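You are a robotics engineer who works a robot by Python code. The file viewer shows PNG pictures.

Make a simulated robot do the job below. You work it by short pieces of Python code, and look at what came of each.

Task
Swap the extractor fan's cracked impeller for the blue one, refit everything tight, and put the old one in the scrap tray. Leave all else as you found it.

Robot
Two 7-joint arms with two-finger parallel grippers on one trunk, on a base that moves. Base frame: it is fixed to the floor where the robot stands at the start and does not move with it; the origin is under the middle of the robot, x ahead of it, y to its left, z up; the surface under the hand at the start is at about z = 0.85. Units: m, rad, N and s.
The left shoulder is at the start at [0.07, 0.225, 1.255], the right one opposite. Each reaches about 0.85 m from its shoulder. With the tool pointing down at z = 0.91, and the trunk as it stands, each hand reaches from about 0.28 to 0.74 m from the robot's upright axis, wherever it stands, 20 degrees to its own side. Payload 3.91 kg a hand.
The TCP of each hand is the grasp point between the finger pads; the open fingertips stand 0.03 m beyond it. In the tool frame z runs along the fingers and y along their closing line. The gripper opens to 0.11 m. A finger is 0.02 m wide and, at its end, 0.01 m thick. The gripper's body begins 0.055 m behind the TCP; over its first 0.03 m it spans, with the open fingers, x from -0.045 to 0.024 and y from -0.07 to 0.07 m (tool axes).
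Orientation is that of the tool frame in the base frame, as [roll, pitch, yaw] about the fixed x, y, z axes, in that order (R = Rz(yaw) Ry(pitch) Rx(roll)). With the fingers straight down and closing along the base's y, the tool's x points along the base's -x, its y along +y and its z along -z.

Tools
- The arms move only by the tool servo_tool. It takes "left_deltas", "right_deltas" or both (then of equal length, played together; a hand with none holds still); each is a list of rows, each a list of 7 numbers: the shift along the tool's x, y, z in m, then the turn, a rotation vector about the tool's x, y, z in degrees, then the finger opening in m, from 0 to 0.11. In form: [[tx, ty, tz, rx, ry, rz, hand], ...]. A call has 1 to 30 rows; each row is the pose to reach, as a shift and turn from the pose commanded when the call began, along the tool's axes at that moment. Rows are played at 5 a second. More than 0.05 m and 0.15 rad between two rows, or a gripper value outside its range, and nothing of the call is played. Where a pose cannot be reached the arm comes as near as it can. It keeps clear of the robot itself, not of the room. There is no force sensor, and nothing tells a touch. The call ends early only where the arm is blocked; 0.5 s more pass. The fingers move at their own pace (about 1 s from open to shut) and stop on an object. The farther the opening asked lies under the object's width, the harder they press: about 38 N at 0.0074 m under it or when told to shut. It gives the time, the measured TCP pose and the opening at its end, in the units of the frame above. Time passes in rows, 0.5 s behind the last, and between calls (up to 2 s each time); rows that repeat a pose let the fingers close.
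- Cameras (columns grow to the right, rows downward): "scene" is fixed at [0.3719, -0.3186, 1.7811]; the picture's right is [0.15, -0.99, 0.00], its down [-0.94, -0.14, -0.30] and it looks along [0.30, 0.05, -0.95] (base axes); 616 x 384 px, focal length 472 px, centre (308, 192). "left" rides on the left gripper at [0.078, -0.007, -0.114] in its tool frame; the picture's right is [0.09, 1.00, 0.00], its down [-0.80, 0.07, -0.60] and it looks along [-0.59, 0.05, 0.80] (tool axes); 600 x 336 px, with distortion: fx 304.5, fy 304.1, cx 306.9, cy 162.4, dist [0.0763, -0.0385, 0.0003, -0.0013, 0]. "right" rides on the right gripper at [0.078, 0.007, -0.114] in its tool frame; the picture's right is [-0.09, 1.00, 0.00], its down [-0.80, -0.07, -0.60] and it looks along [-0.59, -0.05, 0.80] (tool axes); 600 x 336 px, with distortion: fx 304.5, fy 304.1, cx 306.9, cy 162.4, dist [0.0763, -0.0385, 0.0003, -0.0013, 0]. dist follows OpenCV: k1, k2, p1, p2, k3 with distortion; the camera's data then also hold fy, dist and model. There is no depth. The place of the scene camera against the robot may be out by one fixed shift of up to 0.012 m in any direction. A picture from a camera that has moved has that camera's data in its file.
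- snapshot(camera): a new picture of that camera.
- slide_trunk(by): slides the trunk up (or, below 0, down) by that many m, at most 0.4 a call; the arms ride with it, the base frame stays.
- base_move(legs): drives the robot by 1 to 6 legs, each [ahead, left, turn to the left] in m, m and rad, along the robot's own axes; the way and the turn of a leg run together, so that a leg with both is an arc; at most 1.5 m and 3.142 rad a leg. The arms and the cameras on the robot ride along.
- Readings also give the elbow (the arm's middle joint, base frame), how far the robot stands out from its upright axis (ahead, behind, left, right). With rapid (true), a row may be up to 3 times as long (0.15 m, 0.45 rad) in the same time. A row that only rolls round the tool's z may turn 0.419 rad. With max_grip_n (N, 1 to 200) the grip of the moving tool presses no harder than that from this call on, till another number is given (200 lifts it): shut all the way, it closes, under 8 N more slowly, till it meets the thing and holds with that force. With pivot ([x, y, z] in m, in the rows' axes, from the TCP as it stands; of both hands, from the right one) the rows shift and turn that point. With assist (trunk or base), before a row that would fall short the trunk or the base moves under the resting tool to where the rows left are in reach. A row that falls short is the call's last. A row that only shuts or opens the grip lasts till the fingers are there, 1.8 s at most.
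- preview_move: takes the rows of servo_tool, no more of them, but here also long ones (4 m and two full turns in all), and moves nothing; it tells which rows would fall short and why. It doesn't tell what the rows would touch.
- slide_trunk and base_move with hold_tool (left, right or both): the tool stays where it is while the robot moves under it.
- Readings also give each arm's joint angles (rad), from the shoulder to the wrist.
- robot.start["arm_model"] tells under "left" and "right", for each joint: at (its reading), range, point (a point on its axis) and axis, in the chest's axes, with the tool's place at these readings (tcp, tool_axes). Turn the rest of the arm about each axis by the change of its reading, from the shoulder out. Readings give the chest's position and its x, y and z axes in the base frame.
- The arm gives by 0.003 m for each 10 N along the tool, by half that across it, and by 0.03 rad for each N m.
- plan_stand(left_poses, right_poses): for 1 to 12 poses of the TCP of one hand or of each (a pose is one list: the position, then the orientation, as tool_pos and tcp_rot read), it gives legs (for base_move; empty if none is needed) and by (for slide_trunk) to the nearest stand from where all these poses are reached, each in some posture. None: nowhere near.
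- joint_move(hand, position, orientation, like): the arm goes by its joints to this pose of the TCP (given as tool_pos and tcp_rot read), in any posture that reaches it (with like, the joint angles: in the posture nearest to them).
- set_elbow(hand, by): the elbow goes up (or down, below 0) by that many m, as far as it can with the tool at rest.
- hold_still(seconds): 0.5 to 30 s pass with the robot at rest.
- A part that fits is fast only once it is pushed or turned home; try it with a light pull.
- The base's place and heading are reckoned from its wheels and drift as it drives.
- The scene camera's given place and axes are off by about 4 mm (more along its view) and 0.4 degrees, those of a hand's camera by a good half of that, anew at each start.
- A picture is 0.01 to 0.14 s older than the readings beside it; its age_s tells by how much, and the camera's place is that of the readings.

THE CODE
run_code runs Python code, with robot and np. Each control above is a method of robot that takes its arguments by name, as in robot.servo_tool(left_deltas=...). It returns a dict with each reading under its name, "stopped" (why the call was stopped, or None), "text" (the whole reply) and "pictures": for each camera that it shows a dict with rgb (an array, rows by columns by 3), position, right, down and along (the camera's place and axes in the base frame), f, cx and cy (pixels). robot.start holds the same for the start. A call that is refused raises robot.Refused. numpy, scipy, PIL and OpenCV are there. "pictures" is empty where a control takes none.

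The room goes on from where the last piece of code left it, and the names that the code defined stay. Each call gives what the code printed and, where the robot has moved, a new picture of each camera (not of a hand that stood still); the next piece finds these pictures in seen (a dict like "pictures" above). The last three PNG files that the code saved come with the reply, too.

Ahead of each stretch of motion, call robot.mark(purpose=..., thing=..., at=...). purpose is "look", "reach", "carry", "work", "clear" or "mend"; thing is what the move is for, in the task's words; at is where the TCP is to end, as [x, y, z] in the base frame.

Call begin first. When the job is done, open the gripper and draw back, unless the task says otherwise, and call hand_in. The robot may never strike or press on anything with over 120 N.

Request:
begin()

```text
The code runs in /workdir/runs/start0.
time_s: 0.0
left_tool_pos: [0.3743, -0.0031, 1.1057]
left_tcp_rot: [3.141, -0.002, 3.141]
left_opening: 0.1101
left_joint angles: [2.206, 0.262, -1.812, 1.962, -1.264, 0.538, -3.002]
left_elbow: [0.3068, 0.2851, 1.4239]
right_tool_pos: [0.3937, -0.4703, 1.1244]
right_tcp_rot: [3.139, -0.002, -3.141]
right_opening: 0.1099
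right_joint angles: [-0.051, 2.124, 0.038, 1.81, -1.403, 0.529, 1.883]
right_elbow: [0.0959, -0.4798, 1.4093]
trunk travel left (down, up): [-0.75, 0.19]
robot x, y, heading: [-0.0004, 0.0007, 0.001]
stands out: [0.441, 0.265, 0.343, 0.556]
chest position: [0.0034, -0.0021, 1.2544]
chest axes: [[1.0, 0.0, -0.0033], [0.0, 1.0, 0.0019], [0.0033, -0.0019, 1.0]]
at 0 s; pictures: scene, right, left
```

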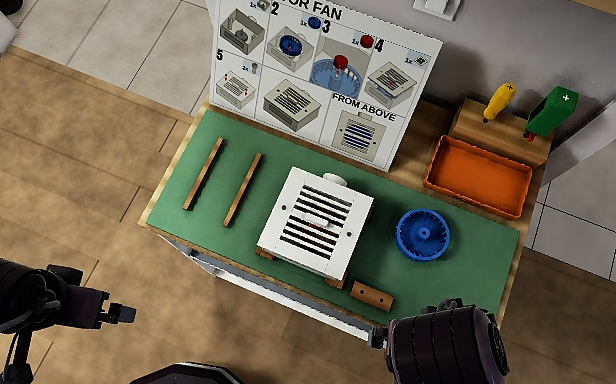

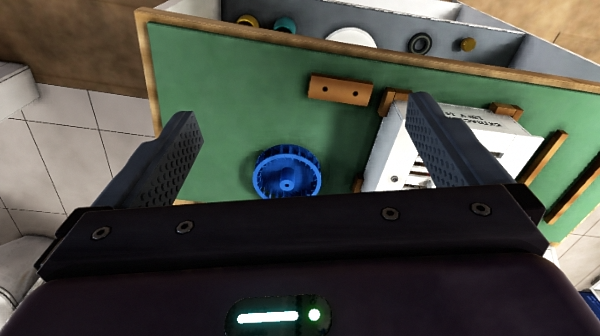

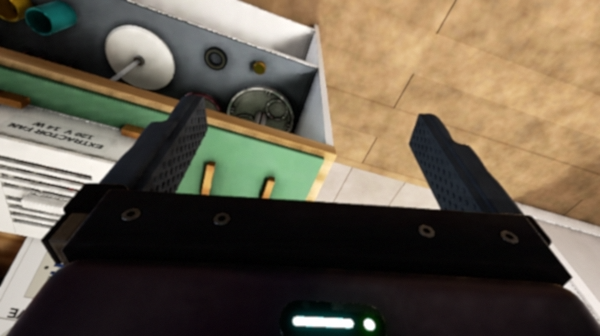

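```python
from PIL import Image
import cv2
print(robot.start.keys())
print(robot.start['arm_model'])
P=robot.start['pictures']
for k,v in P.items():
    print(k,{a:(b if a!='rgb' else b.shape) for a,b in v.items()})
def crop(p,box,s,name):
    im=Image.fromarray(p['rgb'] if isinstance(p,dict) else p).crop(box)
    im=im.resize((int(im.width*s),int(im.height*s)),Image.LANCZOS); im.save(name)
crop(P['scene'],(190,0,460,190),5,'a.png')
crop(P['scene'],(230,150,470,330),5,'b.png')
crop(P['scene'],(410,60,600,240),5,'c.png')
```

```text
dict_keys(['stopped', 'text', 'time_s', 'left_tool_pos', 'left_tcp_rot', 'left_opening', 'left_joint angles', 'left_elbow', 'right_tool_pos', 'right_tcp_rot', 'right_opening', 'right_joint angles', 'right_elbow', 'trunk travel left (down, up)', 'robot x, y, heading', 'stands out', 'chest position', 'chest axes', 'pictures', 'arm_model'])
{'left': {'at': [2.20575, 0.26093, -1.81113, 1.96123, -1.26432, 0.53686, -3.00232], 'range': [[-1.15192, 2.96706], [-0.40143, 2.56563], [-2.56563, 2.56563], [0.03491, 2.51327], [-1.46608, 1.46608], [-2.00713, 2.00713], [-3.00197, 3.00197]], 'point': [[0.0658, 0.1574, 0.0001], [0.0658, 0.2274, 0.0], [0.1357, 0.2507, 0.0517], [0.3055, 0.2863, 0.1717], [0.3287, 0.0086, 0.1091], [0.367, 0.003, 0.0449], [0.3673, 0.0028, -0.0101]], 'axis': [[0.0, -1.0, 0.0019], [-0.5958, 0.0015, 0.8031], [-0.7759, -0.2591, -0.5751], [0.5293, 0.2285, -0.8171], [-0.8481, 0.1176, -0.5166], [0.1388, 0.9903, -0.0024], [-0.0056, 0.0033, 1.0]], 'slides': [False, False, False, False, False, False, False], 'tcp': [0.3681, 0.0024, -0.1451], 'tool_axes': [[-1.0, -0.0001, -0.0056], [-0.0001, 1.0, -0.0033], [0.0056, -0.0033, -1.0]]}, 'right': {'at': [-0.05149, 2.12459, 0.0391, 1.81043, -1.40272, 0.52883, 1.88234], 'range': [[-1.15192, 2.96706],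 [-0.40143, 2.56563], [-2.56563, 2.56563], [0.03491, 2.51327], [-1.46608, 1.46608], [-2.00713, 2.00713], [-3.00197, 3.00197]], 'point': [[0.0658, -0.1526, 0.0007], [0.0658, -0.2226, 0.0008], [0.0681, -0.2991, 0.0483], [0.0934, -0.4771, 0.1586], [0.3737, -0.4303, 0.129], [0.3857, -0.4665, 0.0644], [0.386, -0.4667, 0.0094]], 'axis': [[0.0, -1.0, 0.0019], [-0.9988, 0.0001, 0.0481], [0.0253, -0.8495, 0.527], [0.0019, 0.5272, 0.8497], [0.2618, -0.8204, 0.5084], [0.9519, 0.3065, 0.0045], [0.0056, -0.0029, -1.0]], 'slides': [False, False, False, False, False, False, False], 'tcp': [0.3867, -0.4671, -0.1256], 'tool_axes': [[-1.0, 0.0, -0.0056], [0.0, 1.0, -0.0029], [0.0056, -0.0029, -1.0]]}}
scene {'position': array([ 0.3719, -0.3186,  1.7811]), 'right': array([ 0.1503, -0.9886,  0.    ]), 'down': array([-0.9423, -0.1433, -0.3025]), 'along': array([ 0.299 ,  0.0455, -0.9532]), 'f': 471.5, 'cx': 308.0, 'cy': 192.0, 'age_s': 0.103, 'rgb': (384, 616, 3)}
right {'position': array([ 0.3173, -0.4643,  1.2384]), 'right': array([8.780e-02, 9.961e-01, 7.000e-04]), 'down': array([ 0.8008, -0.071 ,  0.5947]), 'along': array([ 0.5925, -0.0517, -0.804 ]), 'f': 304.5, 'cx': 306.9, 'cy': 162.4, 'fy': 304.1, 'dist': array([ 0.0763, -0.0385,  0.0003, -0.0013,  0.    ]), 'model': 'radial', 'age_s': 0.11, 'rgb': (336, 600, 3)}
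left {'position': array([ 0.2984, -0.0084,  1.2203]), 'right': array([-8.770e-02,  9.961e-01,  5.000e-04]), 'down': array([0.8012, 0.0702, 0.5942]), 'along': array([ 0.5919,  0.0525, -0.8043]), 'f': 304.5, 'cx': 306.9, 'cy': 162.4, 'fy': 304.1, 'dist': array([ 0.0763, -0.0385,  0.0003, -0.0013,  0.    ]), 'model': 'radial', 'age_s': 0.114, 'rgb': (336, 600, 3)}
at 0 s; pictures: a.png, b.png, c.png
```

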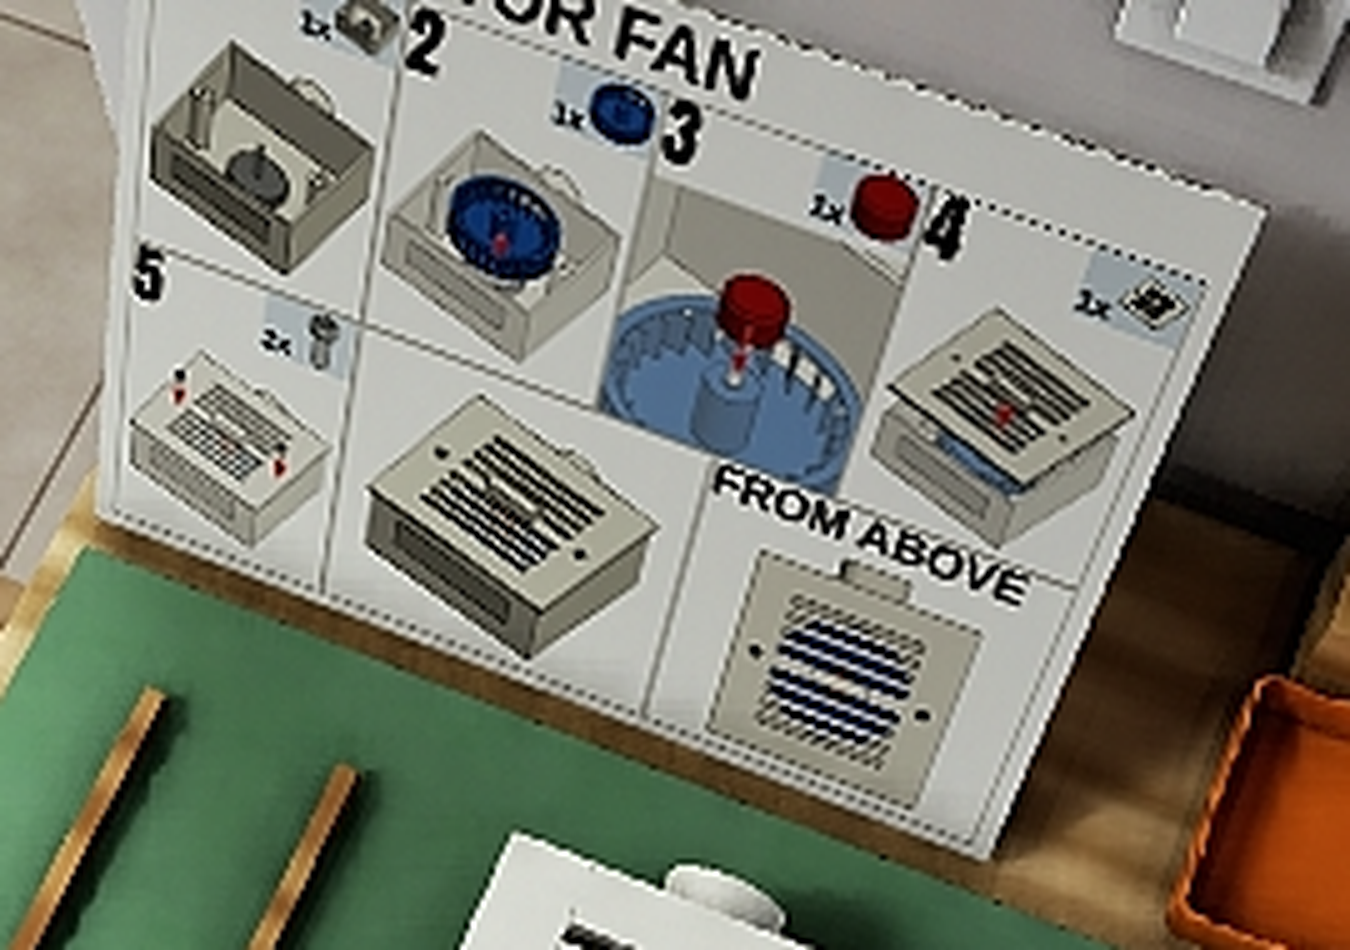

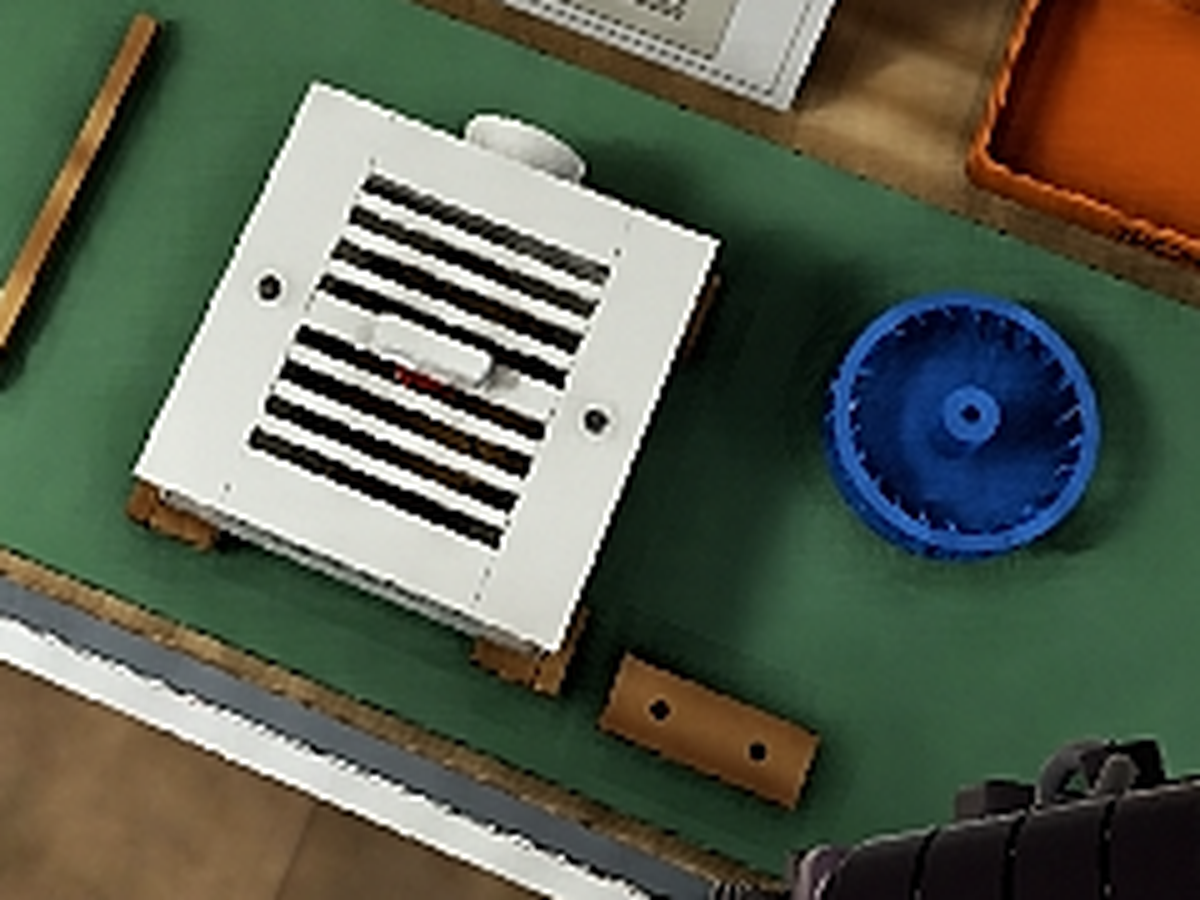

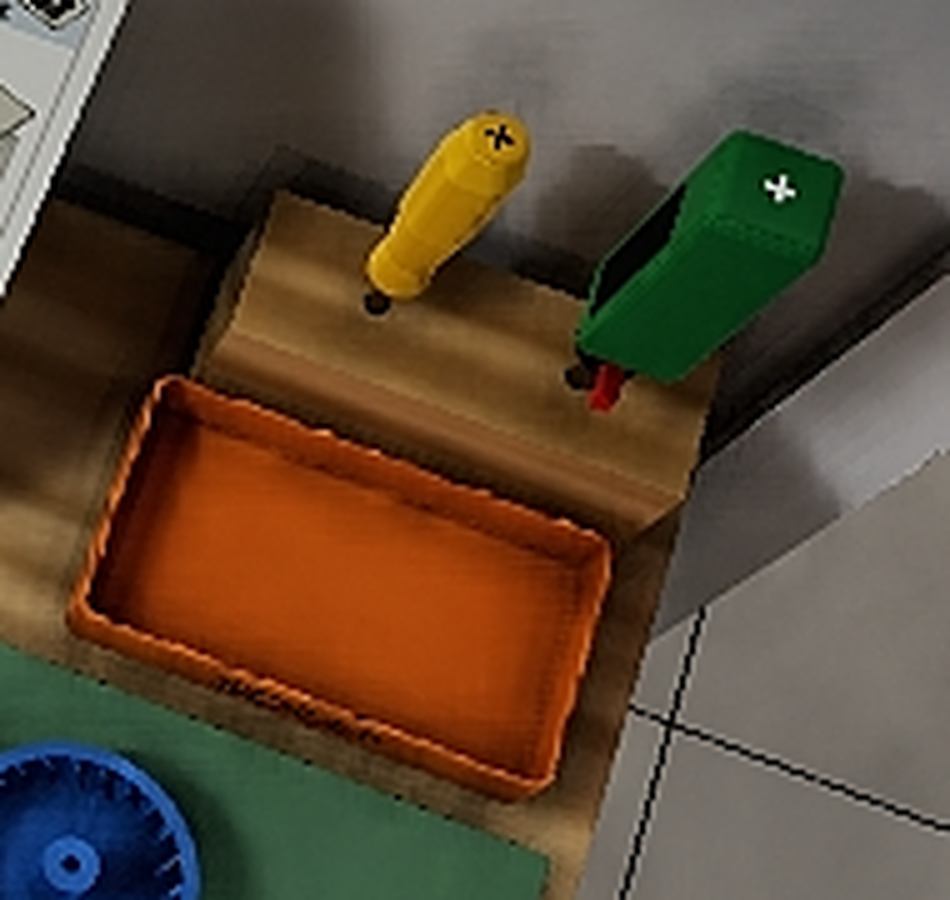

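```python
from scipy.spatial.transform import Rotation as Rot
np.set_printoptions(precision=4,suppress=True,linewidth=160)
def ray(p,u,v):
    fy=p.get('fy',p['f'])
    if 'dist' in p:
        K=np.array([[p['f'],0,p['cx']],[0,fy,p['cy']],[0,0,1]])
        x,y=cv2.undistortPoints(np.array([[[u,v]]],float),K,np.array(p['dist'],float))[0,0]
    else:
        x,y=(u-p['cx'])/p['f'],(v-p['cy'])/fy
    d=np.array(p['along'])+x*np.array(p['right'])+y*np.array(p['down'])
    return np.array(p['position'],float),d/np.linalg.norm(d)
def onz(p,u,v,z):
    o,d=ray(p,u,v); return o+d*(z-o[2])/d[2]
def proj(p,X):
    X=np.atleast_2d(X)-np.array(p['position'])
    c=np.stack([X@np.array(p['right']),X@np.array(p['down']),X@np.array(p['along'])],1)
    x=c[:,0]/c[:,2];y=c[:,1]/c[:,2]
    if 'dist' in p:
        k1,k2,p1,p2,k3=p['dist'];r2=x*x+y*y;g=1+k1*r2+k2*r2*r2+k3*r2**3
        x,y=x*g+2*p1*x*y+p2*(r2+2*x*x),y*g+p1*(r2+2*y*y)+2*p2*x*y
    return np.stack([p['f']*x+p['cx'],p.get('fy',p['f'])*y+p['cy']],1).squeeze()
def tri(obs):
    A=np.zeros((3,3));b=np.zeros(3);rs=[]
    for p,u,v in obs:
        o,d=ray(p,u,v);M=np.eye(3)-np.outer(d,d);A+=M;b+=M@o;rs.append((M,o))
    X=np.linalg.solve(A,b)
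    return X,np.array([np.linalg.norm(M@(X-o)) for M,o in rs])
def avg(cam,n=6):
    ps=[robot.snapshot(camera=cam) for i in range(n)]
    ps=[q['pictures'][cam] for q in ps]
    p=dict(ps[-1]); p['rgb']=np.clip(np.mean([q['rgb'].astype(float) for q in ps],0)+.5,0,255).astype(np.uint8)
    return p
from PIL import ImageDraw
def zoom(p,box,s,name,pts=None,gamma=1.0,grid=10):
    a=p['rgb'] if isinstance(p,dict) else p
    if gamma!=1: a=(255*(a/255.)**gamma).astype(np.uint8)
    im=Image.fromarray(a).crop(box); im=im.resize((int(im.width*s),int(im.height*s)),Image.BICUBIC)
    d=ImageDraw.Draw(im)
    if grid:
        for u in range((box[0]//grid+1)*grid,box[2],grid):
            x=(u-box[0]+.5)*s; d.line([x,0,x,6],fill=(255,255,0)); d.text((x+2,6),str(u),fill=(255,255,0))
        for v in range((box[1]//grid+1)*grid,box[3],grid):
            y=(v-box[1]+.5)*s; d.line([0,y,6,y],fill=(255,255,0)); d.text((8,y-5),str(v),fill=(255,255,0))
    if pts is not None:
        for u,v in np.atleast_2d(pts):
            x=(u-box[0]+.5)*s;y=(v-box[1]+.5)*s
            d.line([x-4,y,x+4,y],fill=(255,0,255));d.line([x,y-4,x,y+4],fill=(255,0,255))
    if name: im.save(name)
    return im
S0=avg('scene');R0=avg('right');L0=avg('left')
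zoom(S0,(0,0,616,384),2.4,'a.png',grid=20,gamma=.8)
zoom(R0,(130,0,600,250),3.2,'b.png',grid=20,gamma=.8)
zoom(L0,(0,0,400,336),3.2,'c.png',grid=20,gamma=.8)
```

```text
at 0 s; pictures: a.png, b.png, c.png
```

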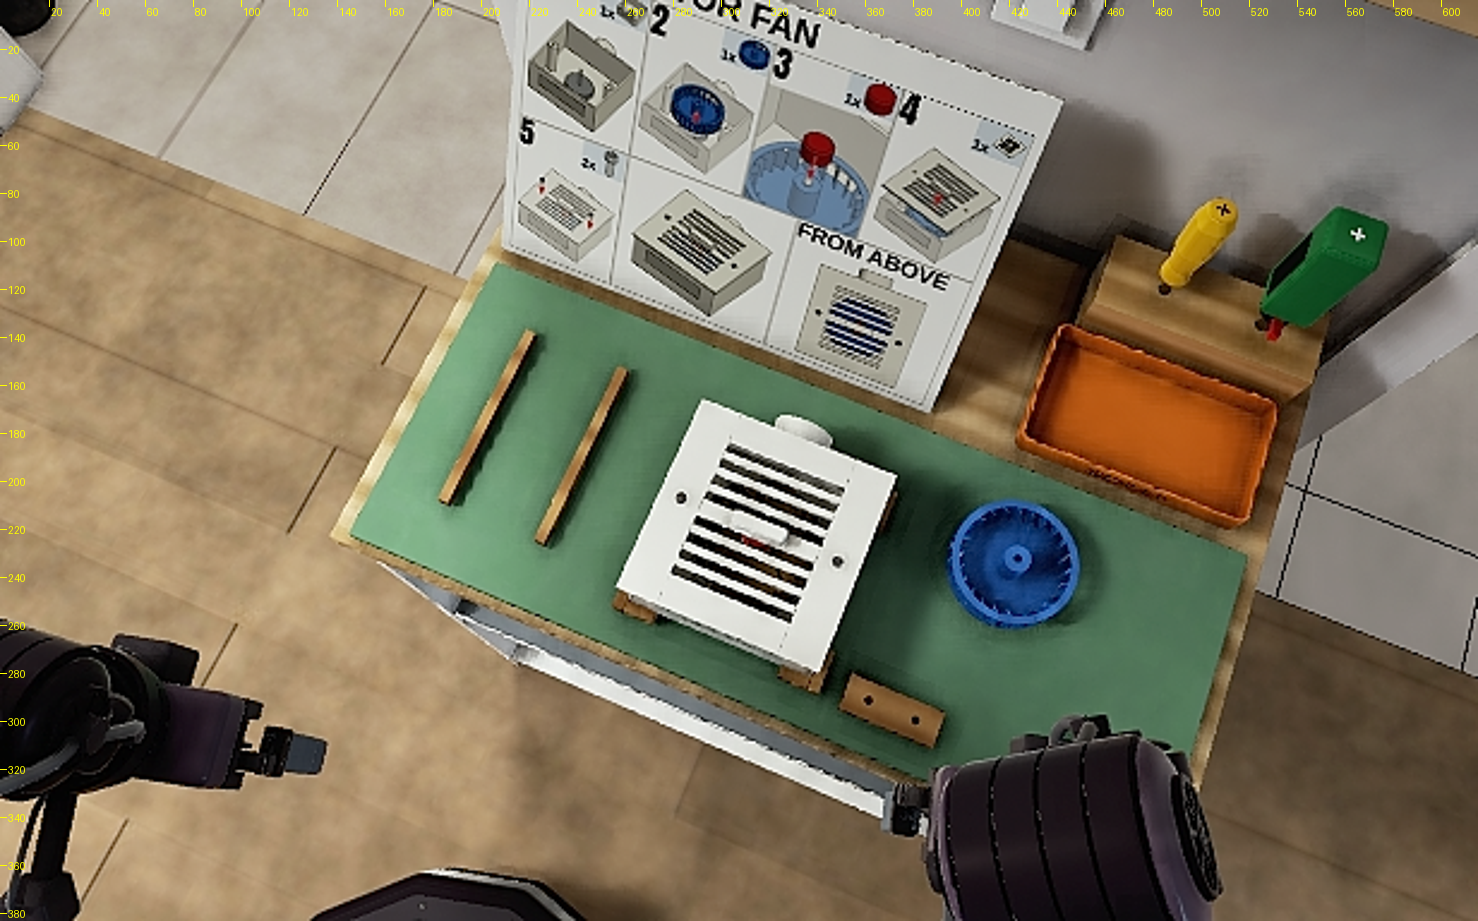

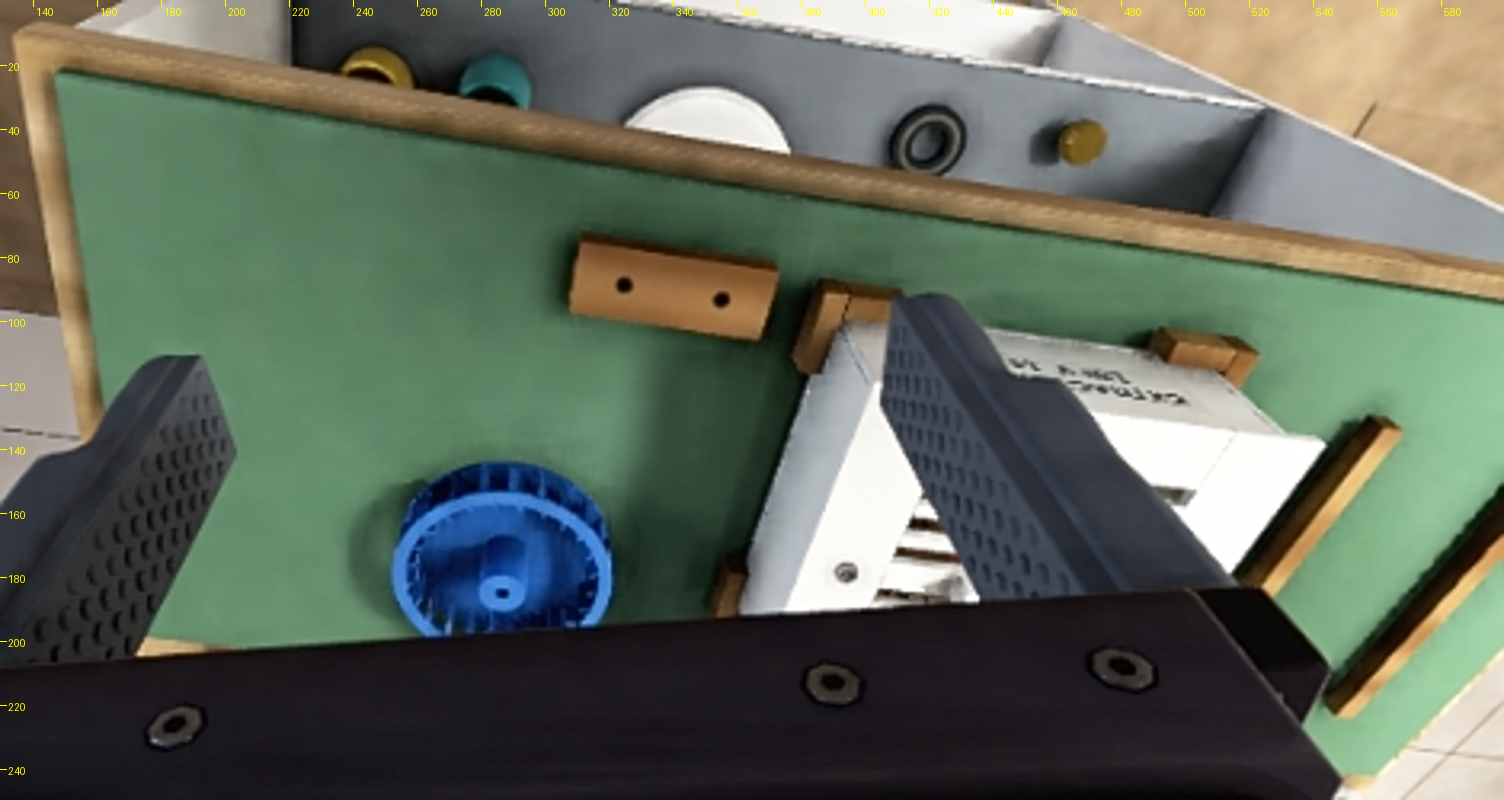

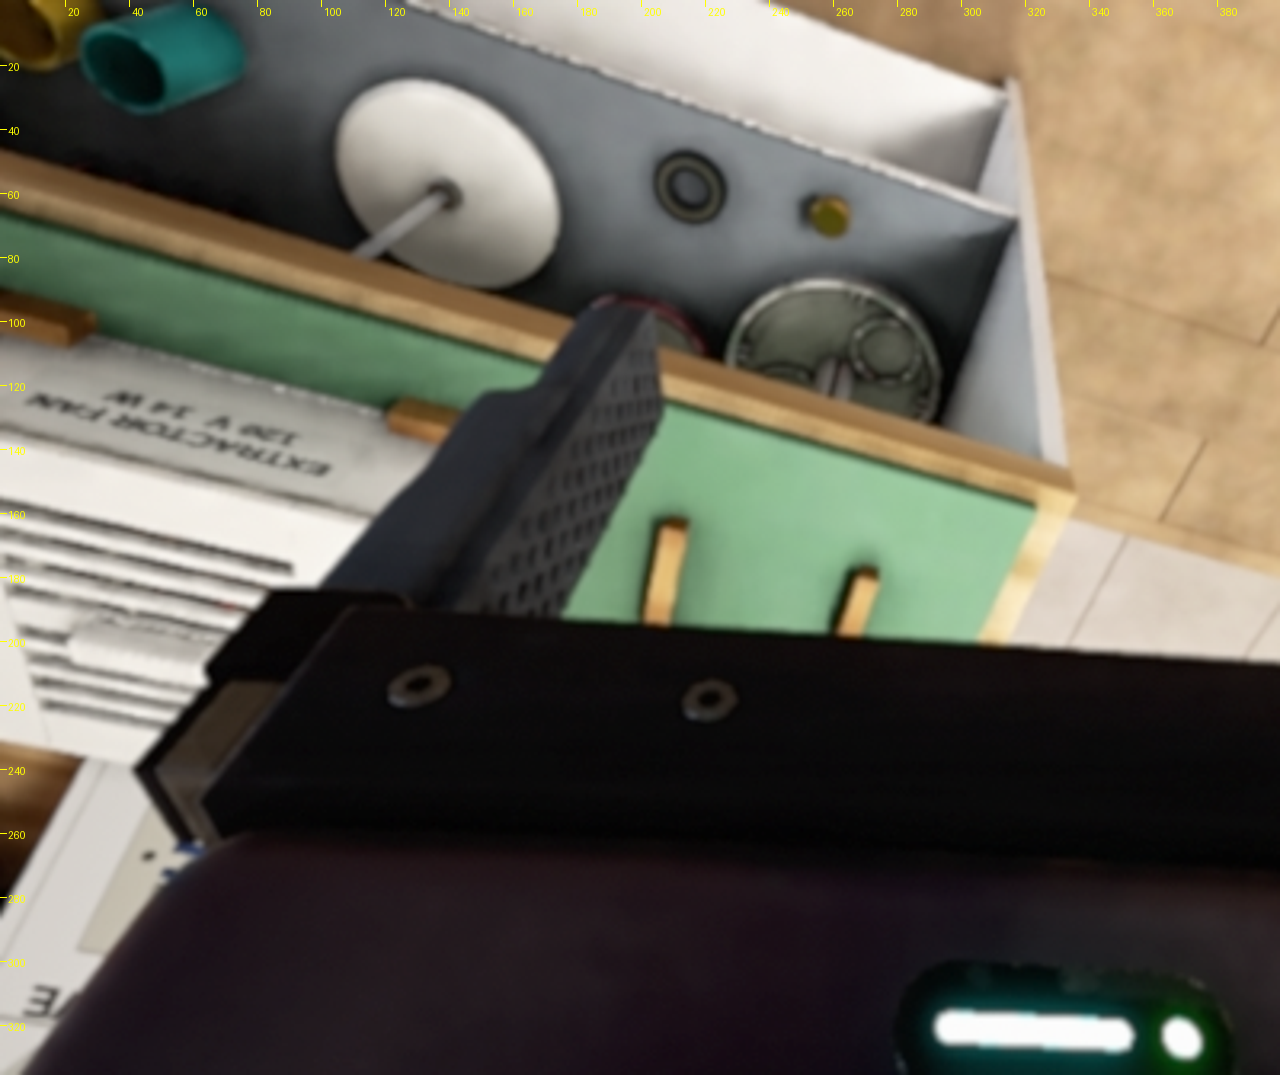

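```python
def blob(p,u,v,r=4,dark=True,ch=None):
    a=p['rgb'].astype(float); a=a.mean(2) if ch is None else a[:,:,ch]
    for it in range(3):
        u0,v0=int(round(u)),int(round(v))
        w=a[v0-r:v0+r+1,u0-r:u0+r+1]
        yy,xx=np.mgrid[v0-r:v0+r+1,u0-r:u0+r+1]
        m=(xx-u)**2+(yy-v)**2<=(r+.3)**2
        ring=m&((xx-u)**2+(yy-v)**2>(r-1)**2)
        bg=np.median(w[ring]); d=(bg-w) if dark else (w-bg)
        d=np.clip(d-0.25*d[m].max(),0,None)*m
        u,v=(d*xx).sum()/d.sum(),(d*yy).sum()/d.sum()
    return u,v
for n,a,b in [('holeL',(361.3,291.3),(354.9,93.1)),('holeR',(380.9,299.6),(324.5,88.4)),('screwR',(348.6,233.6),(393.7,178.3)),('hub',(423.5,232.2),(286.1,184.9))]:
    a=blob(S0,*a,3);b=blob(R0,*b,4)
    print(n,np.round(a,2),np.round(b,2),*tri([(S0,*a),(R0,*b)]))
print('matFL',*tri([(S0,145.6,222.5),(L0,322.5,157.5)]))
print('coverFL',*tri([(S0,256.5,244),(R0,543,137.5)]))
print('rail1',*tri([(S0,225,224),(L0,209.5,165),(R0,562,133)]))
for n,u,v,z in [('matFL',145.6,222.5,.85),('matBL',206.3,109,.85),('matBR',518.5,230,.85),('benchFL',138,222.5,.85),('sheetL',208,102,.85),('sheetR',387.5,171,.85),('yel hole',484.5,120,.9),('green hole',525,135,.9)]:
    print(n,onz(S0,u,v,z))
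print(blob(S0,283.5,207,3))
```

```text
holeL [361.49 291.55] [355.01  93.15] [ 0.4808 -0.4112  0.8682] [0.0067 0.0067]
holeR [381.03 299.93] [324.68  88.61] [ 0.4696 -0.4494  0.873 ] [0.0067 0.0067]
screwR [348.57 233.72] [394.33 178.64] [ 0.5725 -0.3692  0.9353] [0.0064 0.0064]
hub [423.73 232.36] [286.54 184.97] [ 0.6021 -0.513   0.9014] [0.0061 0.0061]
matFL [0.547  0.0356 0.8676] [0.0004 0.0004]
coverFL [ 0.5311 -0.2025  0.9261] [0.0054 0.0054]
rail1 [ 0.5734 -0.1249  0.8635] [0.0064 0.0036 0.0049]
matFL [0.5502 0.042  0.85  ]
matBL [ 0.8193 -0.0248  0.85  ]
matBR [ 0.6483 -0.7066  0.85  ]
benchFL [0.5479 0.0573 0.85  ]
sheetL [ 0.8367 -0.0248  0.85  ]
sheetR [ 0.7348 -0.4324  0.85  ]
yel hole [ 0.8568 -0.6126  0.9   ]
green hole [ 0.8353 -0.6956  0.9   ]
(np.float64(283.5118107435077), np.float64(207.13930985414441))
at 0 s; pictures: none, as the robot has not moved
```

```python
AM=robot.start['arm_model']
def fk(hand,q,full=False):
    m=AM[hand];R=np.eye(3);t=np.zeros(3);pts=[];axs=[]
    for i in range(7):
        a=np.array(m['axis'][i]);a=a/np.linalg.norm(a);p=np.array(m['point'][i])
        pts.append(R@p+t);axs.append(R@a)
        Ri=Rot.from_rotvec(a*(q[i]-m['at'][i])).as_matrix()
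        t=R@(p-Ri@p)+t;R=R@Ri
    T=R@np.array(m['tcp'])+t;Rt=R@np.array(m['tool_axes']).T
    return (T,Rt,np.array(pts),np.array(axs)) if full else (T,Rt)
for z in (0.15,0.25,0.35,.5): print(z,onz(S0,190,363,z),onz(S0,225,368,z),onz(S0,135,381,z),onz(S0,243,383,z))
th=np.arctan2(-(0.8193-0.6483),(0.7066-0.0248));print(np.degrees(th))
U=np.array([np.cos(th),np.sin(th),0]);V=np.array([-np.sin(th),np.cos(th),0]);Z=np.array([0,0,1.])
def uv(X): return np.array([X@U,X@V,X[2]])
def B(u,v,z): return u*U+v*V+z*Z
for n,u,v,z in [('benchFL',138,222.5,.85),('matFL',145.6,222.5,.853),('sheetL',208,102,.85),('sheetR',387.5,171,.85),('wall',430,99,.85),('yel hole',484.5,120,.9),('green hole',525,135,.9),('tray FL',424,182,.885),('tray FR',516,219,.885),('trayBL',442,135,.885),('trayBR',532,168,.885)]:
    print(n,uv(onz(S0,u,v,z)))
for z in (0.98,1.0,1.02,1.04,1.06,1.08,1.1): print(z,uv(onz(S0,510,87,z)),uv(onz(S0,565.5,97.5,z)),uv(onz(S0,443,41,z)))
for z in (0.88,.9,.92,.94): print(z,uv(onz(S0,484.5,120,z)),uv(onz(S0,525,135,z)))
yaw=np.pi+th
print(robot.plan_stand(right_poses=[[0.85,-0.61,1.03,np.pi,0,yaw],[0.85,-0.61,1.13,np.pi,0,yaw],[0.83,-0.69,1.12,np.pi,0,yaw],[0.57,-0.37,1.08,np.pi,0,yaw],[0.475,-0.43,1.0,np.pi,0,yaw]],left_poses=[[0.59,-0.3,0.95,np.pi,0,yaw],[0.65,-0.08,0.89,np.pi,0,yaw]]))
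```

```text
0.15 [0.2486 0.0511 0.15  ] [ 0.2507 -0.0646  0.15  ] [0.1687 0.2139 0.15  ] [ 0.2151 -0.131   0.15  ]
0.25 [0.2561 0.0285 0.25  ] [ 0.2582 -0.0801  0.25  ] [0.1811 0.1813 0.25  ] [ 0.2247 -0.1425  0.25  ]
0.35 [0.2637 0.0058 0.35  ] [ 0.2656 -0.0957  0.35  ] [0.1936 0.1486 0.35  ] [ 0.2343 -0.154   0.35  ]
0.5 [ 0.275  -0.0282  0.5   ] [ 0.2767 -0.1191  0.5   ] [0.2123 0.0997 0.5   ] [ 0.2487 -0.1712  0.5   ]
-14.079736218846982
benchFL [0.5175 0.1888 0.85  ]
matFL [0.5232 0.1733 0.853 ]
sheetL [0.8176 0.1795 0.85  ]
sheetR [ 0.818  -0.2406  0.85  ]
wall [ 1.0138 -0.2698  0.85  ]
yel hole [ 0.9801 -0.3858  0.9   ]
green hole [ 0.9794 -0.4715  0.9   ]
tray FL [ 0.8098 -0.3153  0.885 ]
tray FR [ 0.8066 -0.5058  0.885 ]
trayBL [ 0.9222 -0.317   0.885 ]
trayBR [ 0.9229 -0.5077  0.885 ]
0.98 [ 1.0172 -0.3961  0.98  ] [ 1.0361 -0.4995  0.98  ] [ 1.0661 -0.246   0.98  ]
1.0 [ 1.0028 -0.3916  1.    ] [ 1.0212 -0.4925  1.    ] [ 1.0504 -0.2453  1.    ]
1.02 [ 0.9883 -0.3872  1.02  ] [ 1.0062 -0.4855  1.02  ] [ 1.0347 -0.2446  1.02  ]
1.04 [ 0.9738 -0.3828  1.04  ] [ 0.9913 -0.4785  1.04  ] [ 1.019  -0.2439  1.04  ]
1.06 [ 0.9594 -0.3783  1.06  ] [ 0.9764 -0.4715  1.06  ] [ 1.0034 -0.2432  1.06  ]
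1.08 [ 0.9449 -0.3739  1.08  ] [ 0.9615 -0.4644  1.08  ] [ 0.9877 -0.2425  1.08  ]
1.1 [ 0.9305 -0.3695  1.1   ] [ 0.9465 -0.4574  1.1   ] [ 0.972  -0.2418  1.1   ]
0.88 [ 0.9924 -0.3896  0.88  ] [ 0.9917 -0.4772  0.88  ]
0.9 [ 0.9801 -0.3858  0.9   ] [ 0.9794 -0.4715  0.9   ]
0.92 [ 0.9678 -0.382   0.92  ] [ 0.9671 -0.4657  0.92  ]
0.94 [ 0.9555 -0.3782  0.94  ] [ 0.9548 -0.46    0.94  ]
{'stopped': None, 'text': 'legs: None\nby: None', 'legs': None, 'by': None, 'pictures': {}}
at 0 s; pictures: scene
```

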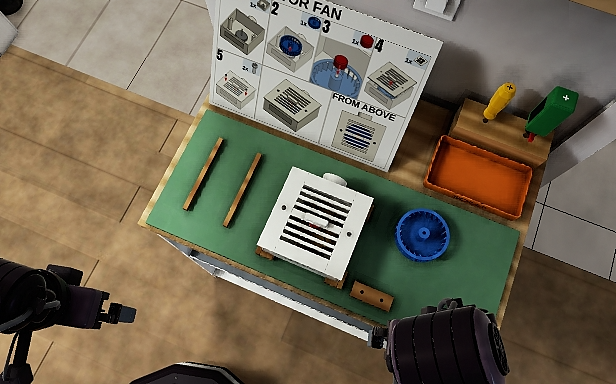

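```python
from scipy.optimize import least_squares
def Rdown(yaw_deg,tilt=0):
    # fingers down; yaw 0 = tool x toward -x(base) ; tilt>0 : fingers lean ahead (away from camera side)
    return Rot.from_euler('z',yaw_deg,degrees=True).as_matrix()@Rot.from_euler('y',-tilt,degrees=True).as_matrix()@np.diag([-1.,1,-1])
def ik(hand,T,R,q0,stand=(0,0,0),cz=1.2544,w=0.002):
    Rb=Rot.from_euler('z',stand[2]).as_matrix();c=np.array([stand[0],stand[1],cz])+Rb@np.array([0.0034,-0.002,0])
    Tc=Rb.T@(T-c);Rc=Rb.T@R
    rg=np.array(AM[hand]['range']);q0=np.clip(q0,rg[:,0]+.02,rg[:,1]-.02)
    def f(q):
        t,r=fk(hand,q);return np.r_[t-Tc,0.3*Rot.from_matrix(r@Rc.T).as_rotvec(),w*(q-q0)]
    s=least_squares(f,q0,bounds=(rg[:,0]+.01,rg[:,1]-.01),max_nfev=60)
    return s.x,np.linalg.norm(s.fun[:6])
qR=np.array(robot.start['right_joint angles']);qL=np.array(robot.start['left_joint angles'])
thd=np.degrees(th)
targets=[('right','yel',B(.98,-.386,1.0)),('right','yel up',B(.98,-.386,1.12)),('right','grn',B(.98,-.472,1.02)),('right','grn up',B(.98,-.472,1.13)),('right','screwR',B(.645,-.22,1.06)),('right','screwL',B(.645,-.08,1.06)),('right','block',B(.565,-.3,1.0)),('right','tray',B(.865,-.41,.9)),('right','blue',B(.71,-.35,.89)),('right','fan',B(.645,-.148,.9)),('left','fan',B(.645,-.148,.95)),('left','rails',B(.65,.08,.89))]
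for (su,sv,hd) in [(0.22,-0.2,th),(0.22,-0.2,0),(0.22,-.15,0),(0.22,-.28,0),(0.22,-.2,0.2)]:
    s=B(su,sv,0);print(su,sv,hd)
    for h,n,T in targets:
        q,e=ik(h,T,Rdown(thd),qR if h=='right' else qL,(s[0],s[1],hd))
        print('   ',h,n,np.round(q,2),round(e,4))
```

```text
0.22 -0.2 -0.2457377548311767
    right yel [-1.14  2.56  0.87  1.31 -0.89  0.39  2.39] 0.1591
    right yel up [-1.14  2.56  1.15  1.19 -1.2   0.36  2.23] 0.1506
    right grn [-1.14  2.56  0.82  1.16 -0.94  0.46  2.24] 0.1334
    right grn up [-1.14  2.56  1.11  1.03 -1.27  0.38  2.05] 0.1308
    right screwR [-1.14  2.56  1.33  2.01 -1.27  0.32  2.99] 0.0658
    right screwL [-1.14  2.56  1.33  2.03 -1.06  0.31  2.99] 0.1738
    right block [-1.14  2.48  1.13  2.19 -1.2   0.22  2.99] 0.0382
    right tray [-1.14  2.56  0.66  1.5  -0.74  0.34  2.52] 0.1031
    right blue [-1.14  2.56  0.71  1.85 -0.8   0.17  2.76] 0.052
    right fan [-1.14  2.56  0.93  2.11 -0.77  0.09  2.99] 0.1593
    left fan [ 2.2   0.07 -2.47  1.9  -0.61  0.37 -2.99] 0.0
    left rails [ 2.07  0.4  -2.56  2.12 -0.9  -0.06 -2.99] 0.1277
0.22 -0.2 0
    right yel [-1.14  2.56  0.64  1.08 -0.94  0.59  2.39] 0.0722
    right yel up [-1.14  2.56  1.02  0.87 -1.41  0.45  2.08] 0.07
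    right grn [-1.14  2.56  0.5   0.91 -0.94  0.74  2.25] 0.0533
    right grn up [-1.14  2.56  0.9   0.68 -1.45  0.53  1.86] 0.0596
    right screwR [-1.14  2.48  1.3   1.95 -1.44  0.36  2.99] 0.0379
    right screwL [-1.14  2.56  1.31  1.88 -1.26  0.38  2.99] 0.1138
    right block [-1.14  2.03  1.11  2.4  -1.32  0.12  2.99] 0.0464
    right tray [-1.14  2.56  0.39  1.36 -0.66  0.5   2.63] 0.0205
    right blue [-1.1   2.43  0.54  1.89 -0.8   0.14  2.86] 0.0
    right fan [-1.14  2.56  0.81  1.99 -0.8   0.16  2.99] 0.1022
    left fan [ 2.22 -0.27 -2.45  1.69 -0.46  0.52 -2.99] 0.0
    left rails [ 2.13  0.02 -2.56  1.94 -0.68  0.14 -2.99] 0.1265
0.22 -0.15 0
    right yel [-1.14  2.56  0.53  1.   -0.9   0.67  2.34] 0.0612
    right yel up [-1.14  2.56  0.94  0.77 -1.42  0.51  1.96] 0.0615
    right grn [-1.14  2.56  0.33  0.85 -0.81  0.86  2.26] 0.0481
    right grn up [-1.13  2.56  0.71  0.61 -1.39  0.68  1.79] 0.0584
    right screwR [-1.12  2.3   1.28  2.09 -1.46  0.31  2.99] 0.0211
    right screwL [-1.14  2.56  1.3   1.88 -1.33  0.39  2.99] 0.0791
    right block [-1.14  1.89  1.14  2.47 -1.42  0.08  2.99] 0.018
    right tray [-1.14  2.56  0.26  1.3  -0.57  0.58  2.61] 0.0091
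    right blue [-1.03  2.31  0.44  1.9  -0.8   0.13  2.73] 0.0
    right fan [-1.14  2.56  0.76  1.99 -0.82  0.15  2.99] 0.0704
    left fan [ 2.15 -0.33 -2.34  1.58 -0.59  0.54 -2.99] 0.0
    left rails [ 2.14 -0.05 -2.56  1.9  -0.6   0.21 -2.99] 0.0966
0.22 -0.28 0
    right yel [-1.14  2.56  0.77  1.19 -0.95  0.48  2.49] 0.0973
    right yel up [-1.14  2.56  1.1   1.03 -1.36  0.39  2.26] 0.0921
    right grn [-1.14  2.56  0.68  1.03 -1.02  0.59  2.32] 0.0681
    right grn up [-1.14  2.56  1.05  0.84 -1.45  0.43  2.04] 0.0699
    right screwR [-1.14  2.56  1.3   1.88 -1.35  0.39  2.99] 0.0727
    right screwL [-1.14  2.56  1.3   1.89 -1.13  0.36  2.99] 0.1732
    right block [-1.14  2.31  1.1   2.22 -1.19  0.23  2.99] 0.0872
    right tray [-1.14  2.56  0.54  1.46 -0.74  0.4   2.71] 0.0482
    right blue [-1.14  2.56  0.66  1.87 -0.81  0.16  2.99] 0.0204
    right fan [-1.14  2.56  0.87  2.   -0.76  0.16  2.99] 0.1577
    left fan [ 2.3  -0.18 -2.56  1.84 -0.39  0.46 -2.99] 0.0255
    left rails [ 2.1   0.14 -2.56  1.99 -0.81  0.01 -2.99] 0.175
0.22 -0.2 0.2
    right yel [-1.14  2.56  0.28  0.91 -0.8   0.88  2.47] 0.0109
    right yel up [-1.1   2.56  0.63  0.64 -1.46  0.75  1.94] 0.02
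    right grn [-1.14  2.51  0.1   0.78 -0.72  1.04  2.39] 0.0002
    right grn up [-1.    2.56  0.1   0.69 -1.09  1.14  2.07] 0.0125
    right screwR [-1.05  2.12  1.19  2.13 -1.46  0.33  2.99] 0.0502
    right screwL [-1.14  2.56  1.28  1.75 -1.43  0.44  2.99] 0.0852
    right block [-1.14  1.68  1.11  2.5  -1.46  0.06  2.99] 0.0453
    right tray [-1.09  2.24  0.39  1.41 -0.82  0.41  2.5 ] 0.0
    right blue [-0.89  2.11  0.31  2.03 -0.85  0.04  2.81] 0.0
    right fan [-1.14  2.39  0.73  2.01 -0.84  0.13  2.99] 0.087
    left fan [ 2.25 -0.39 -2.37  1.62 -0.4   0.55 -2.99] 0.0292
    left rails [ 2.2  -0.25 -2.56  1.8  -0.5   0.29 -2.99] 0.1253
at 0 s; pictures: none, as the robot has not moved
```

```python
import time
# faster FK
_M={h:dict(a=np.array([np.array(a)/np.linalg.norm(a) for a in AM[h]['axis']]),p=np.array(AM[h]['point']),at=np.array(AM[h]['at']),tcp=np.array(AM[h]['tcp']),Rt=Rot.from_matrix(np.array(AM[h]['tool_axes']).T).as_matrix(),rg=np.array(AM[h]['range'])) for h in AM}
def rod(a,t):
    K=np.array([[0,-a[2],a[1]],[a[2],0,-a[0]],[-a[1],a[0],0]]);return np.eye(3)+np.sin(t)*K+(1-np.cos(t))*K@K
def fk(hand,q,full=False):
    m=_M[hand];R=np.eye(3);t=np.zeros(3);pts=np.zeros((7,3));axs=np.zeros((7,3))
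    for i in range(7):
        a=m['a'][i];p=m['p'][i];pts[i]=R@p+t;axs[i]=R@a
        Ri=rod(a,q[i]-m['at'][i]);t=R@(p-Ri@p)+t;R=R@Ri
    T=R@m['tcp']+t;Rt=R@m['Rt']
    return (T,Rt,pts,axs) if full else (T,Rt)
def rv(R): return cv2.Rodrigues(R)[0].ravel()
def ik(hand,T,R,q0,stand=(0,0,0),cz=1.2544,center=0.0,free7=False,its=80):
    Rb=rod(Z,stand[2]);c=np.array([stand[0],stand[1],cz])+Rb@np.array([0.0034,-0.002,0])
    Tc=Rb.T@(T-c);Rc=Rb.T@R;rg=_M[hand]['rg'].copy()
    if free7: rg[6]=[-20,20]
    lo,hi=rg[:,0]+.02,rg[:,1]-.02;q=np.clip(np.array(q0,float),lo,hi);mid=(lo+hi)/2;hw=(hi-lo)/2
    for it in range(its):
        t,r,p,a=fk(hand,q,True);e=np.r_[Tc-t,.3*rv(Rc@r.T)]
        J=np.vstack([np.cross(a,t-p).T,.3*a.T]);W=np.ones(7)
        g=-center*((q-mid)/hw)**5 if it<its-12 else np.zeros(7)
        if np.linalg.norm(e)<1e-5 and not g.any(): break
        for k in range(3):
            Jw=J*W;Jp=Jw.T@np.linalg.inv(Jw@Jw.T+2e-4*np.eye(6));dq=Jp@e+W*(g-Jp@(Jw@g))
            bad=((q<=lo+1e-6)&(dq<0))|((q>=hi-1e-6)&(dq>0))
            if not bad.any(): break
            W[bad]=0
        n=np.abs(dq).max();q=np.clip(q+dq*min(1,.3/max(n,1e-9)),lo,hi)
    t,r=fk(hand,q);return q,np.linalg.norm(np.r_[Tc-t,.3*rv(Rc@r.T)])
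rng=np.random.default_rng(0)
def allik(hand,T,R,stand,cz=1.2544,n=14):
    rg=_M[hand]['rg'];out=[];best=9
    for i in range(n):
        q,e=ik(hand,T,R,rng.uniform(rg[:,0],rg[:,1]),stand,cz,center=.3,free7=True);best=min(best,e)
        q[6]=(q[6]+np.pi)%(2*np.pi)-np.pi
        if e<1e-3 and not any(np.abs(q-o)[:6].max()<.5 for o in out): out.append(q)
    return out,best
t0=time.time()
for (su,sv,hd) in [(0.22,-0.2,th),(0.22,-0.2,0)]:
    s=B(su,sv,0);print(su,sv,hd)
    for h,n,T in targets:
        o,b=allik(h,T,Rdown(thd),(s[0],s[1],hd))
        print('   ',h,n,round(b,3),*[np.round(q,2) for q in o])
print(time.time()-t0)
```

```text
0.22 -0.2 -0.2457377548311767
    right yel 0.034
    right yel up 0.029
    right grn 0.071
    right grn up 0.031
    right screwR 0.0 [ 2.15  0.25 -2.    1.84 -1.16  0.47  3.14]
    right screwL 0.0 [ 2.11 -0.19 -1.96  1.44 -1.14  0.59 -3.06]
    right block 0.0 [ 2.02  0.56 -2.    2.25 -1.2   0.19 -3.07]
    right tray 0.0 [ 0.84  0.    0.16  0.83 -0.87 -1.72  0.75] [ 1.5  -0.22  1.98  0.53  1.29  0.32 -1.93] [ 0.76 -0.02  0.07  0.97 -0.34 -1.74  0.3 ] [ 0.76 -0.02 -0.1   0.97  0.35 -1.74 -0.26]
    right blue 0.0 [ 0.24  0.04 -0.28  1.72  0.28 -1.95  0.  ] [ 1.6   0.56 -1.95  1.59 -1.21  0.02  2.61]
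    right fan 0.0 [ 1.65  0.01 -1.97  1.51 -1.17  0.11  3.08] [ 0.31 -0.12 -0.77  1.63  0.36 -1.96  0.43]
    left fan 0.0 [ 1.83  0.34 -2.01  1.83 -1.17  0.15  3.04]
    left rails 0.0 [-1.05  2.41  0.46  1.92 -0.77  0.14  2.6 ] [ 1.53  1.03 -1.86  1.85 -1.27 -0.11  2.37]
0.22 -0.2 0
    right yel 0.0 [ 1.18  0.17  0.    0.51  0.47 -1.72 -0.38] [ 1.23  0.26  0.16  0.4  -0.64 -1.67  0.59]
    right yel up 0.0 [ 1.46  0.18 -0.18  0.35  0.72 -1.88 -0.61] [ 1.4   0.24  0.24  0.45 -0.61 -1.91  0.56] [ 1.31  0.21  0.09  0.62 -0.08 -1.94  0.09]
    right grn 0.0 [ 1.26  0.3   0.02  0.41  0.58 -1.71 -0.62]
    right grn up 0.0 [ 1.35  0.35  0.09  0.56 -0.03 -1.93 -0.09]
    right screwR 0.0 [-0.97  2.55  1.11  2.07 -1.25  0.39 -3.05]
    right screwL 0.0 [ 2.13  0.13 -2.    1.7  -1.15  0.51 -2.91]
    right block 0.0 [-0.76  2.4   0.72  2.47 -0.99  0.19 -2.93]
    right tray 0.0 [ 1.55  0.74 -1.9   1.06 -1.27  0.15  2.17] [ 0.54  0.11  0.31  1.3  -0.23 -1.86  0.15] [ 1.63 -0.19  2.05  1.1   1.17  0.26 -2.28]
    right blue 0.0 [ 1.54  0.97 -1.88  1.82 -1.25 -0.09  2.65] [-1.08  2.45  0.51  1.89 -0.77  0.15  2.87] [ 0.04  0.1   0.    1.93  0.26 -1.98  0.  ]
    right fan 0.0 [ 1.66  0.34 -1.99  1.76 -1.17  0.02 -3.07]
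    left fan 0.0 [ 1.81  0.   -1.98  1.58 -1.16  0.24  2.9 ]
    left rails 0.0 [ 1.6   0.61 -1.95  1.63 -1.21  0.    2.34] [ 0.22  0.06 -0.26  1.75  0.3  -1.96 -0.28]
13.027522802352905
at 0 s; pictures: none, as the robot has not moved
```

```python
def onu(p,u,v,uu):
    o,d=ray(p,u,v); return o+d*(uu-o@U)/(d@U)
for uu in (0.9,1.0,1.04,1.08):
    print(uu,uv(onu(S0,581,0,uu)),uv(onu(S0,616,14,uu)),uv(onu(S0,453,20,uu)),uv(onu(S0,413,8,uu)),uv(onu(S0,616,92,uu)),uv(onu(S0,551,147,uu)))
zoom(S0,(400,0,616,220),6,'a.png',gamma=.6)
zoom(S0,(500,70,600,170),12,'b.png',gamma=.7)
def margin(h,q):
    rg=_M[h]['rg'];return np.minimum(q-rg[:,0],rg[:,1]-q)[:6].min()
qA=np.array([1.7,.5,-1.95,1.6,-1.15,.1,2.6]);qB=np.array([.5,.15,0,1.4,0,-1.8,0])
for dz in (0,0.1,0.18):
  for hd in (0,0.2,0.4):
    for sv in (-.12,-.2,-.28):
        s=B(.225,sv,0);row=[]
        for q0 in (qA,qB):
            r=''
            for h,n,T in targets:
                q,e=ik(h,T,Rdown(thd),q0,(s[0],s[1],hd),1.2544+dz,center=.2,free7=True,its=50)
                r+=(' %4.2f'%margin(h,q)) if e<1e-3 else ' x%3d'%(e*1000)
            row.append(r)
        print(dz,hd,sv,'A',row[0],' | B',row[1])
print([n for h,n,T in targets])
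```

```text
0.9 [ 0.9    -0.3619  1.3357] [ 0.9    -0.404   1.3323] [ 0.9    -0.2394  1.2394] [ 0.9    -0.1826  1.2364] [ 0.9    -0.4807  1.2091] [ 0.9    -0.4843  1.0215]
1.0 [ 1.     -0.393   1.2393] [ 1.     -0.4441  1.2351] [ 1.     -0.2439  1.1221] [ 1.     -0.1748  1.1185] [ 1.     -0.5375  1.0853] [ 1.     -0.5418  0.857 ]
1.04 [ 1.04   -0.4054  1.2007] [ 1.04   -0.4602  1.1962] [ 1.04   -0.2457  1.0751] [ 1.04   -0.1717  1.0713] [ 1.04   -0.5602  1.0357] [ 1.04   -0.5648  0.7913]
1.08 [ 1.08   -0.4178  1.1621] [ 1.08   -0.4763  1.1573] [ 1.08   -0.2475  1.0282] [ 1.08   -0.1685  1.0241] [ 1.08   -0.583   0.9862] [ 1.08   -0.5878  0.7255]
0 0 -0.12 A  x 30 x 51 x 44 x 70 0.12 0.28 x  8 0.19 0.19 0.26 0.17 0.28  | B  0.25 0.06 0.30 0.15 x111 x110 x 68 0.16 0.02 x  5 x 13 0.05
0 0 -0.2 A  x 27 x 47 x 32 x 54 0.23 0.32 0.05 0.20 0.21 0.29 0.31 0.25  | B  0.24 0.04 0.21 0.05 x112 x 99 x 64 0.14 0.02 x  2 x 26 0.05
0 0 -0.28 A  x 32 x 51 x 29 x 49 0.29 0.27 0.20 0.21 0.25 0.29 0.30 0.23  | B  0.27 0.08 0.19 0.03 x109 x 74 x 68 0.15 0.03 0.04 x 32 0.06
0 0.2 -0.12 A  0.02 x 23 x 23 x 40 0.02 0.20 x 51 0.17 0.22 0.20 x 13 0.28  | B  0.12 x 25 0.15 x  9 x109 x112 x 83 0.11 0.02 x  3 x 16 0.09
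0 0.2 -0.2 A  0.12 x 15 x  2 x 27 0.11 0.27 x 28 0.18 0.18 0.26 0.16 0.27  | B  0.09 x 31 0.08 x 26 x109 x109 x 76 0.09 0.02 x  5 x 11 0.09
0 0.2 -0.28 A  0.12 x 15 0.10 x 19 0.22 0.30 0.03 0.20 0.20 0.29 0.30 0.25  | B  0.11 x 28 0.06 x 34 x112 x 94 x 64 0.09 0.02 0.02 x 20 0.11
0 0.4 -0.12 A  0.02 x 50 x  4 x 69 x 54 0.07 x 60 0.22 0.43 0.15 x 64 0.23  | B  0.05 x 48 0.08 x 26 x117 x108 x 96 0.08 0.02 0.02 x 61 0.13
0 0.4 -0.2 A  0.02 x 28 0.02 x 57 0.02 0.19 x 63 0.18 0.29 0.20 x 17 0.25  | B  x  1 x 60 x  2 x 50 x110 x113 x 96 0.06 0.02 x  3 x 19 0.15
0 0.4 -0.28 A  0.03 x 12 0.02 x 35 0.10 0.25 x 32 0.17 0.18 0.25 0.10 0.24  | B  x  1 x 61 x 11 x 63 x110 x107 x 78 0.05 0.02 x  5 x  3 0.18
0.1 0 -0.12 A  x 30 x 32 x 38 x 46 0.18 0.29 0.14 0.32 0.38 0.30 0.17 0.31  | B  0.30 0.21 x  4 0.28 x 45 x 44 0.06 0.42 0.31 0.28 0.14 0.32
0.1 0 -0.2 A  x 27 x 29 x 29 x 33 0.25 0.31 0.20 0.31 0.34 0.30 0.27 0.32  | B  0.37 0.19 0.39 0.19 x 46 x 34 0.04 0.41 0.31 0.28 0.18 0.32
0.1 0 -0.28 A  x 34 x 34 x 26 x 30 0.30 0.26 0.27 0.30 0.32 0.27 0.29 0.33  | B  0.12 0.23 0.44 0.18 x 43 x 13 x  2 0.42 0.31 0.28 0.16 0.33
0.1 0.2 -0.12 A  0.06 x  1 x 16 x 25 0.05 0.23 0.03 0.37 0.50 0.31 x 15 0.28  | B  0.35 0.08 0.37 0.13 x 39 x 46 0.02 0.37 0.31 0.29 x  9 0.27
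0.1 0.2 -0.2 A  0.18 0.10 0.06 x  3 0.17 0.28 0.07 0.35 0.40 0.30 0.15 0.30  | B  0.32 0.06 0.30 0.06 x 44 x 43 0.03 0.35 0.31 0.28 0.13 0.31
0.1 0.2 -0.28 A  0.10 0.07 0.22 0.10 0.25 0.29 0.19 0.33 0.35 0.30 0.26 0.30  | B  0.33 0.07 0.27 0.04 x 46 x 29 0.05 0.35 0.31 0.29 0.20 0.35
0.1 0.4 -0.12 A  0.18 0.02 0.12 x  5 0.04 0.14 x 11 0.50 0.63 0.37 x 62 0.20  | B  0.27 x  3 0.30 0.06 x 32 x 43 x 11 0.35 0.27 0.32 x 48 0.13
0.1 0.4 -0.2 A  0.17 0.02 0.14 0.02 0.05 0.22 x 15 0.44 0.57 0.31 x 18 0.25  | B  0.24 x 12 0.23 x  7 x 37 x 46 x 11 0.33 0.31 0.29 x 13 0.19
0.1 0.4 -0.28 A  0.18 0.02 0.14 0.02 0.17 0.27 0.06 0.39 0.43 0.30 0.09 0.27  | B  0.24 x 12 0.19 x 17 x 44 x 40 0.02 0.32 0.32 0.27 0.08 0.24
0.18 0 -0.12 A  x 45 x 28 x 48 x 38 0.23 0.29 0.33 0.31 0.52 0.39 0.15 0.38  | B  x 23 0.40 x 30 0.14 0.05 0.06 0.29 0.64 0.39 0.42 0.14 0.37
0.18 0 -0.2 A  x 42 x 24 x 40 x 28 0.27 0.29 0.27 0.37 0.47 0.35 0.27 0.41  | B  x 20 0.38 x 17 0.37 0.05 0.09 0.29 0.54 0.40 0.37 0.26 0.40
0.18 0 -0.28 A  x 49 x 30 x 37 x 26 0.29 0.25 0.28 0.30 0.42 0.32 0.30 0.43  | B  x 25 0.41 x 10 0.35 0.06 0.15 0.25 0.47 0.39 0.26 0.34 0.44
0.18 0.2 -0.12 A  x  7 0.08 x 21 x 16 0.19 0.26 0.23 0.51 0.66 0.44 x  6 0.35  | B  0.44 0.25 0.10 0.30 0.07 0.05 0.22 0.61 0.31 0.41 x  6 0.29
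0.18 0.2 -0.2 A  x  3 0.23 x  3 0.06 0.22 0.28 0.28 0.48 0.57 0.39 0.13 0.37  | B  0.54 0.22 0.53 0.23 0.05 0.06 0.23 0.59 0.34 0.42 0.13 0.34
0.18 0.2 -0.28 A  x  9 0.15 0.02 0.20 0.27 0.28 0.26 0.45 0.49 0.35 0.26 0.39  | B  0.49 0.24 0.50 0.20 0.05 0.10 0.29 0.53 0.38 0.35 0.23 0.39
0.18 0.4 -0.12 A  0.30 0.10 0.10 0.08 0.22 0.21 0.16 0.65 0.86 0.55 x 45 0.08  | B  0.50 0.18 0.53 0.23 0.10 0.06 0.18 0.58 0.22 0.31 x 45 0.14
0.18 0.4 -0.2 A  0.36 0.10 0.33 0.08 0.19 0.25 0.17 0.59 0.74 0.45 x 10 0.15  | B  0.46 0.15 0.44 0.16 0.08 0.05 0.17 0.55 0.23 0.40 x 10 0.21
0.18 0.4 -0.28 A  0.34 0.12 0.30 0.09 0.22 0.28 0.27 0.53 0.61 0.39 0.06 0.13  | B  0.45 0.14 0.40 0.12 0.05 0.07 0.22 0.54 0.29 0.40 0.09 0.26
['yel', 'yel up', 'grn', 'grn up', 'screwR', 'screwL', 'block', 'tray', 'blue', 'fan', 'fan', 'rails']
at 0 s; pictures: a.png, b.png
```

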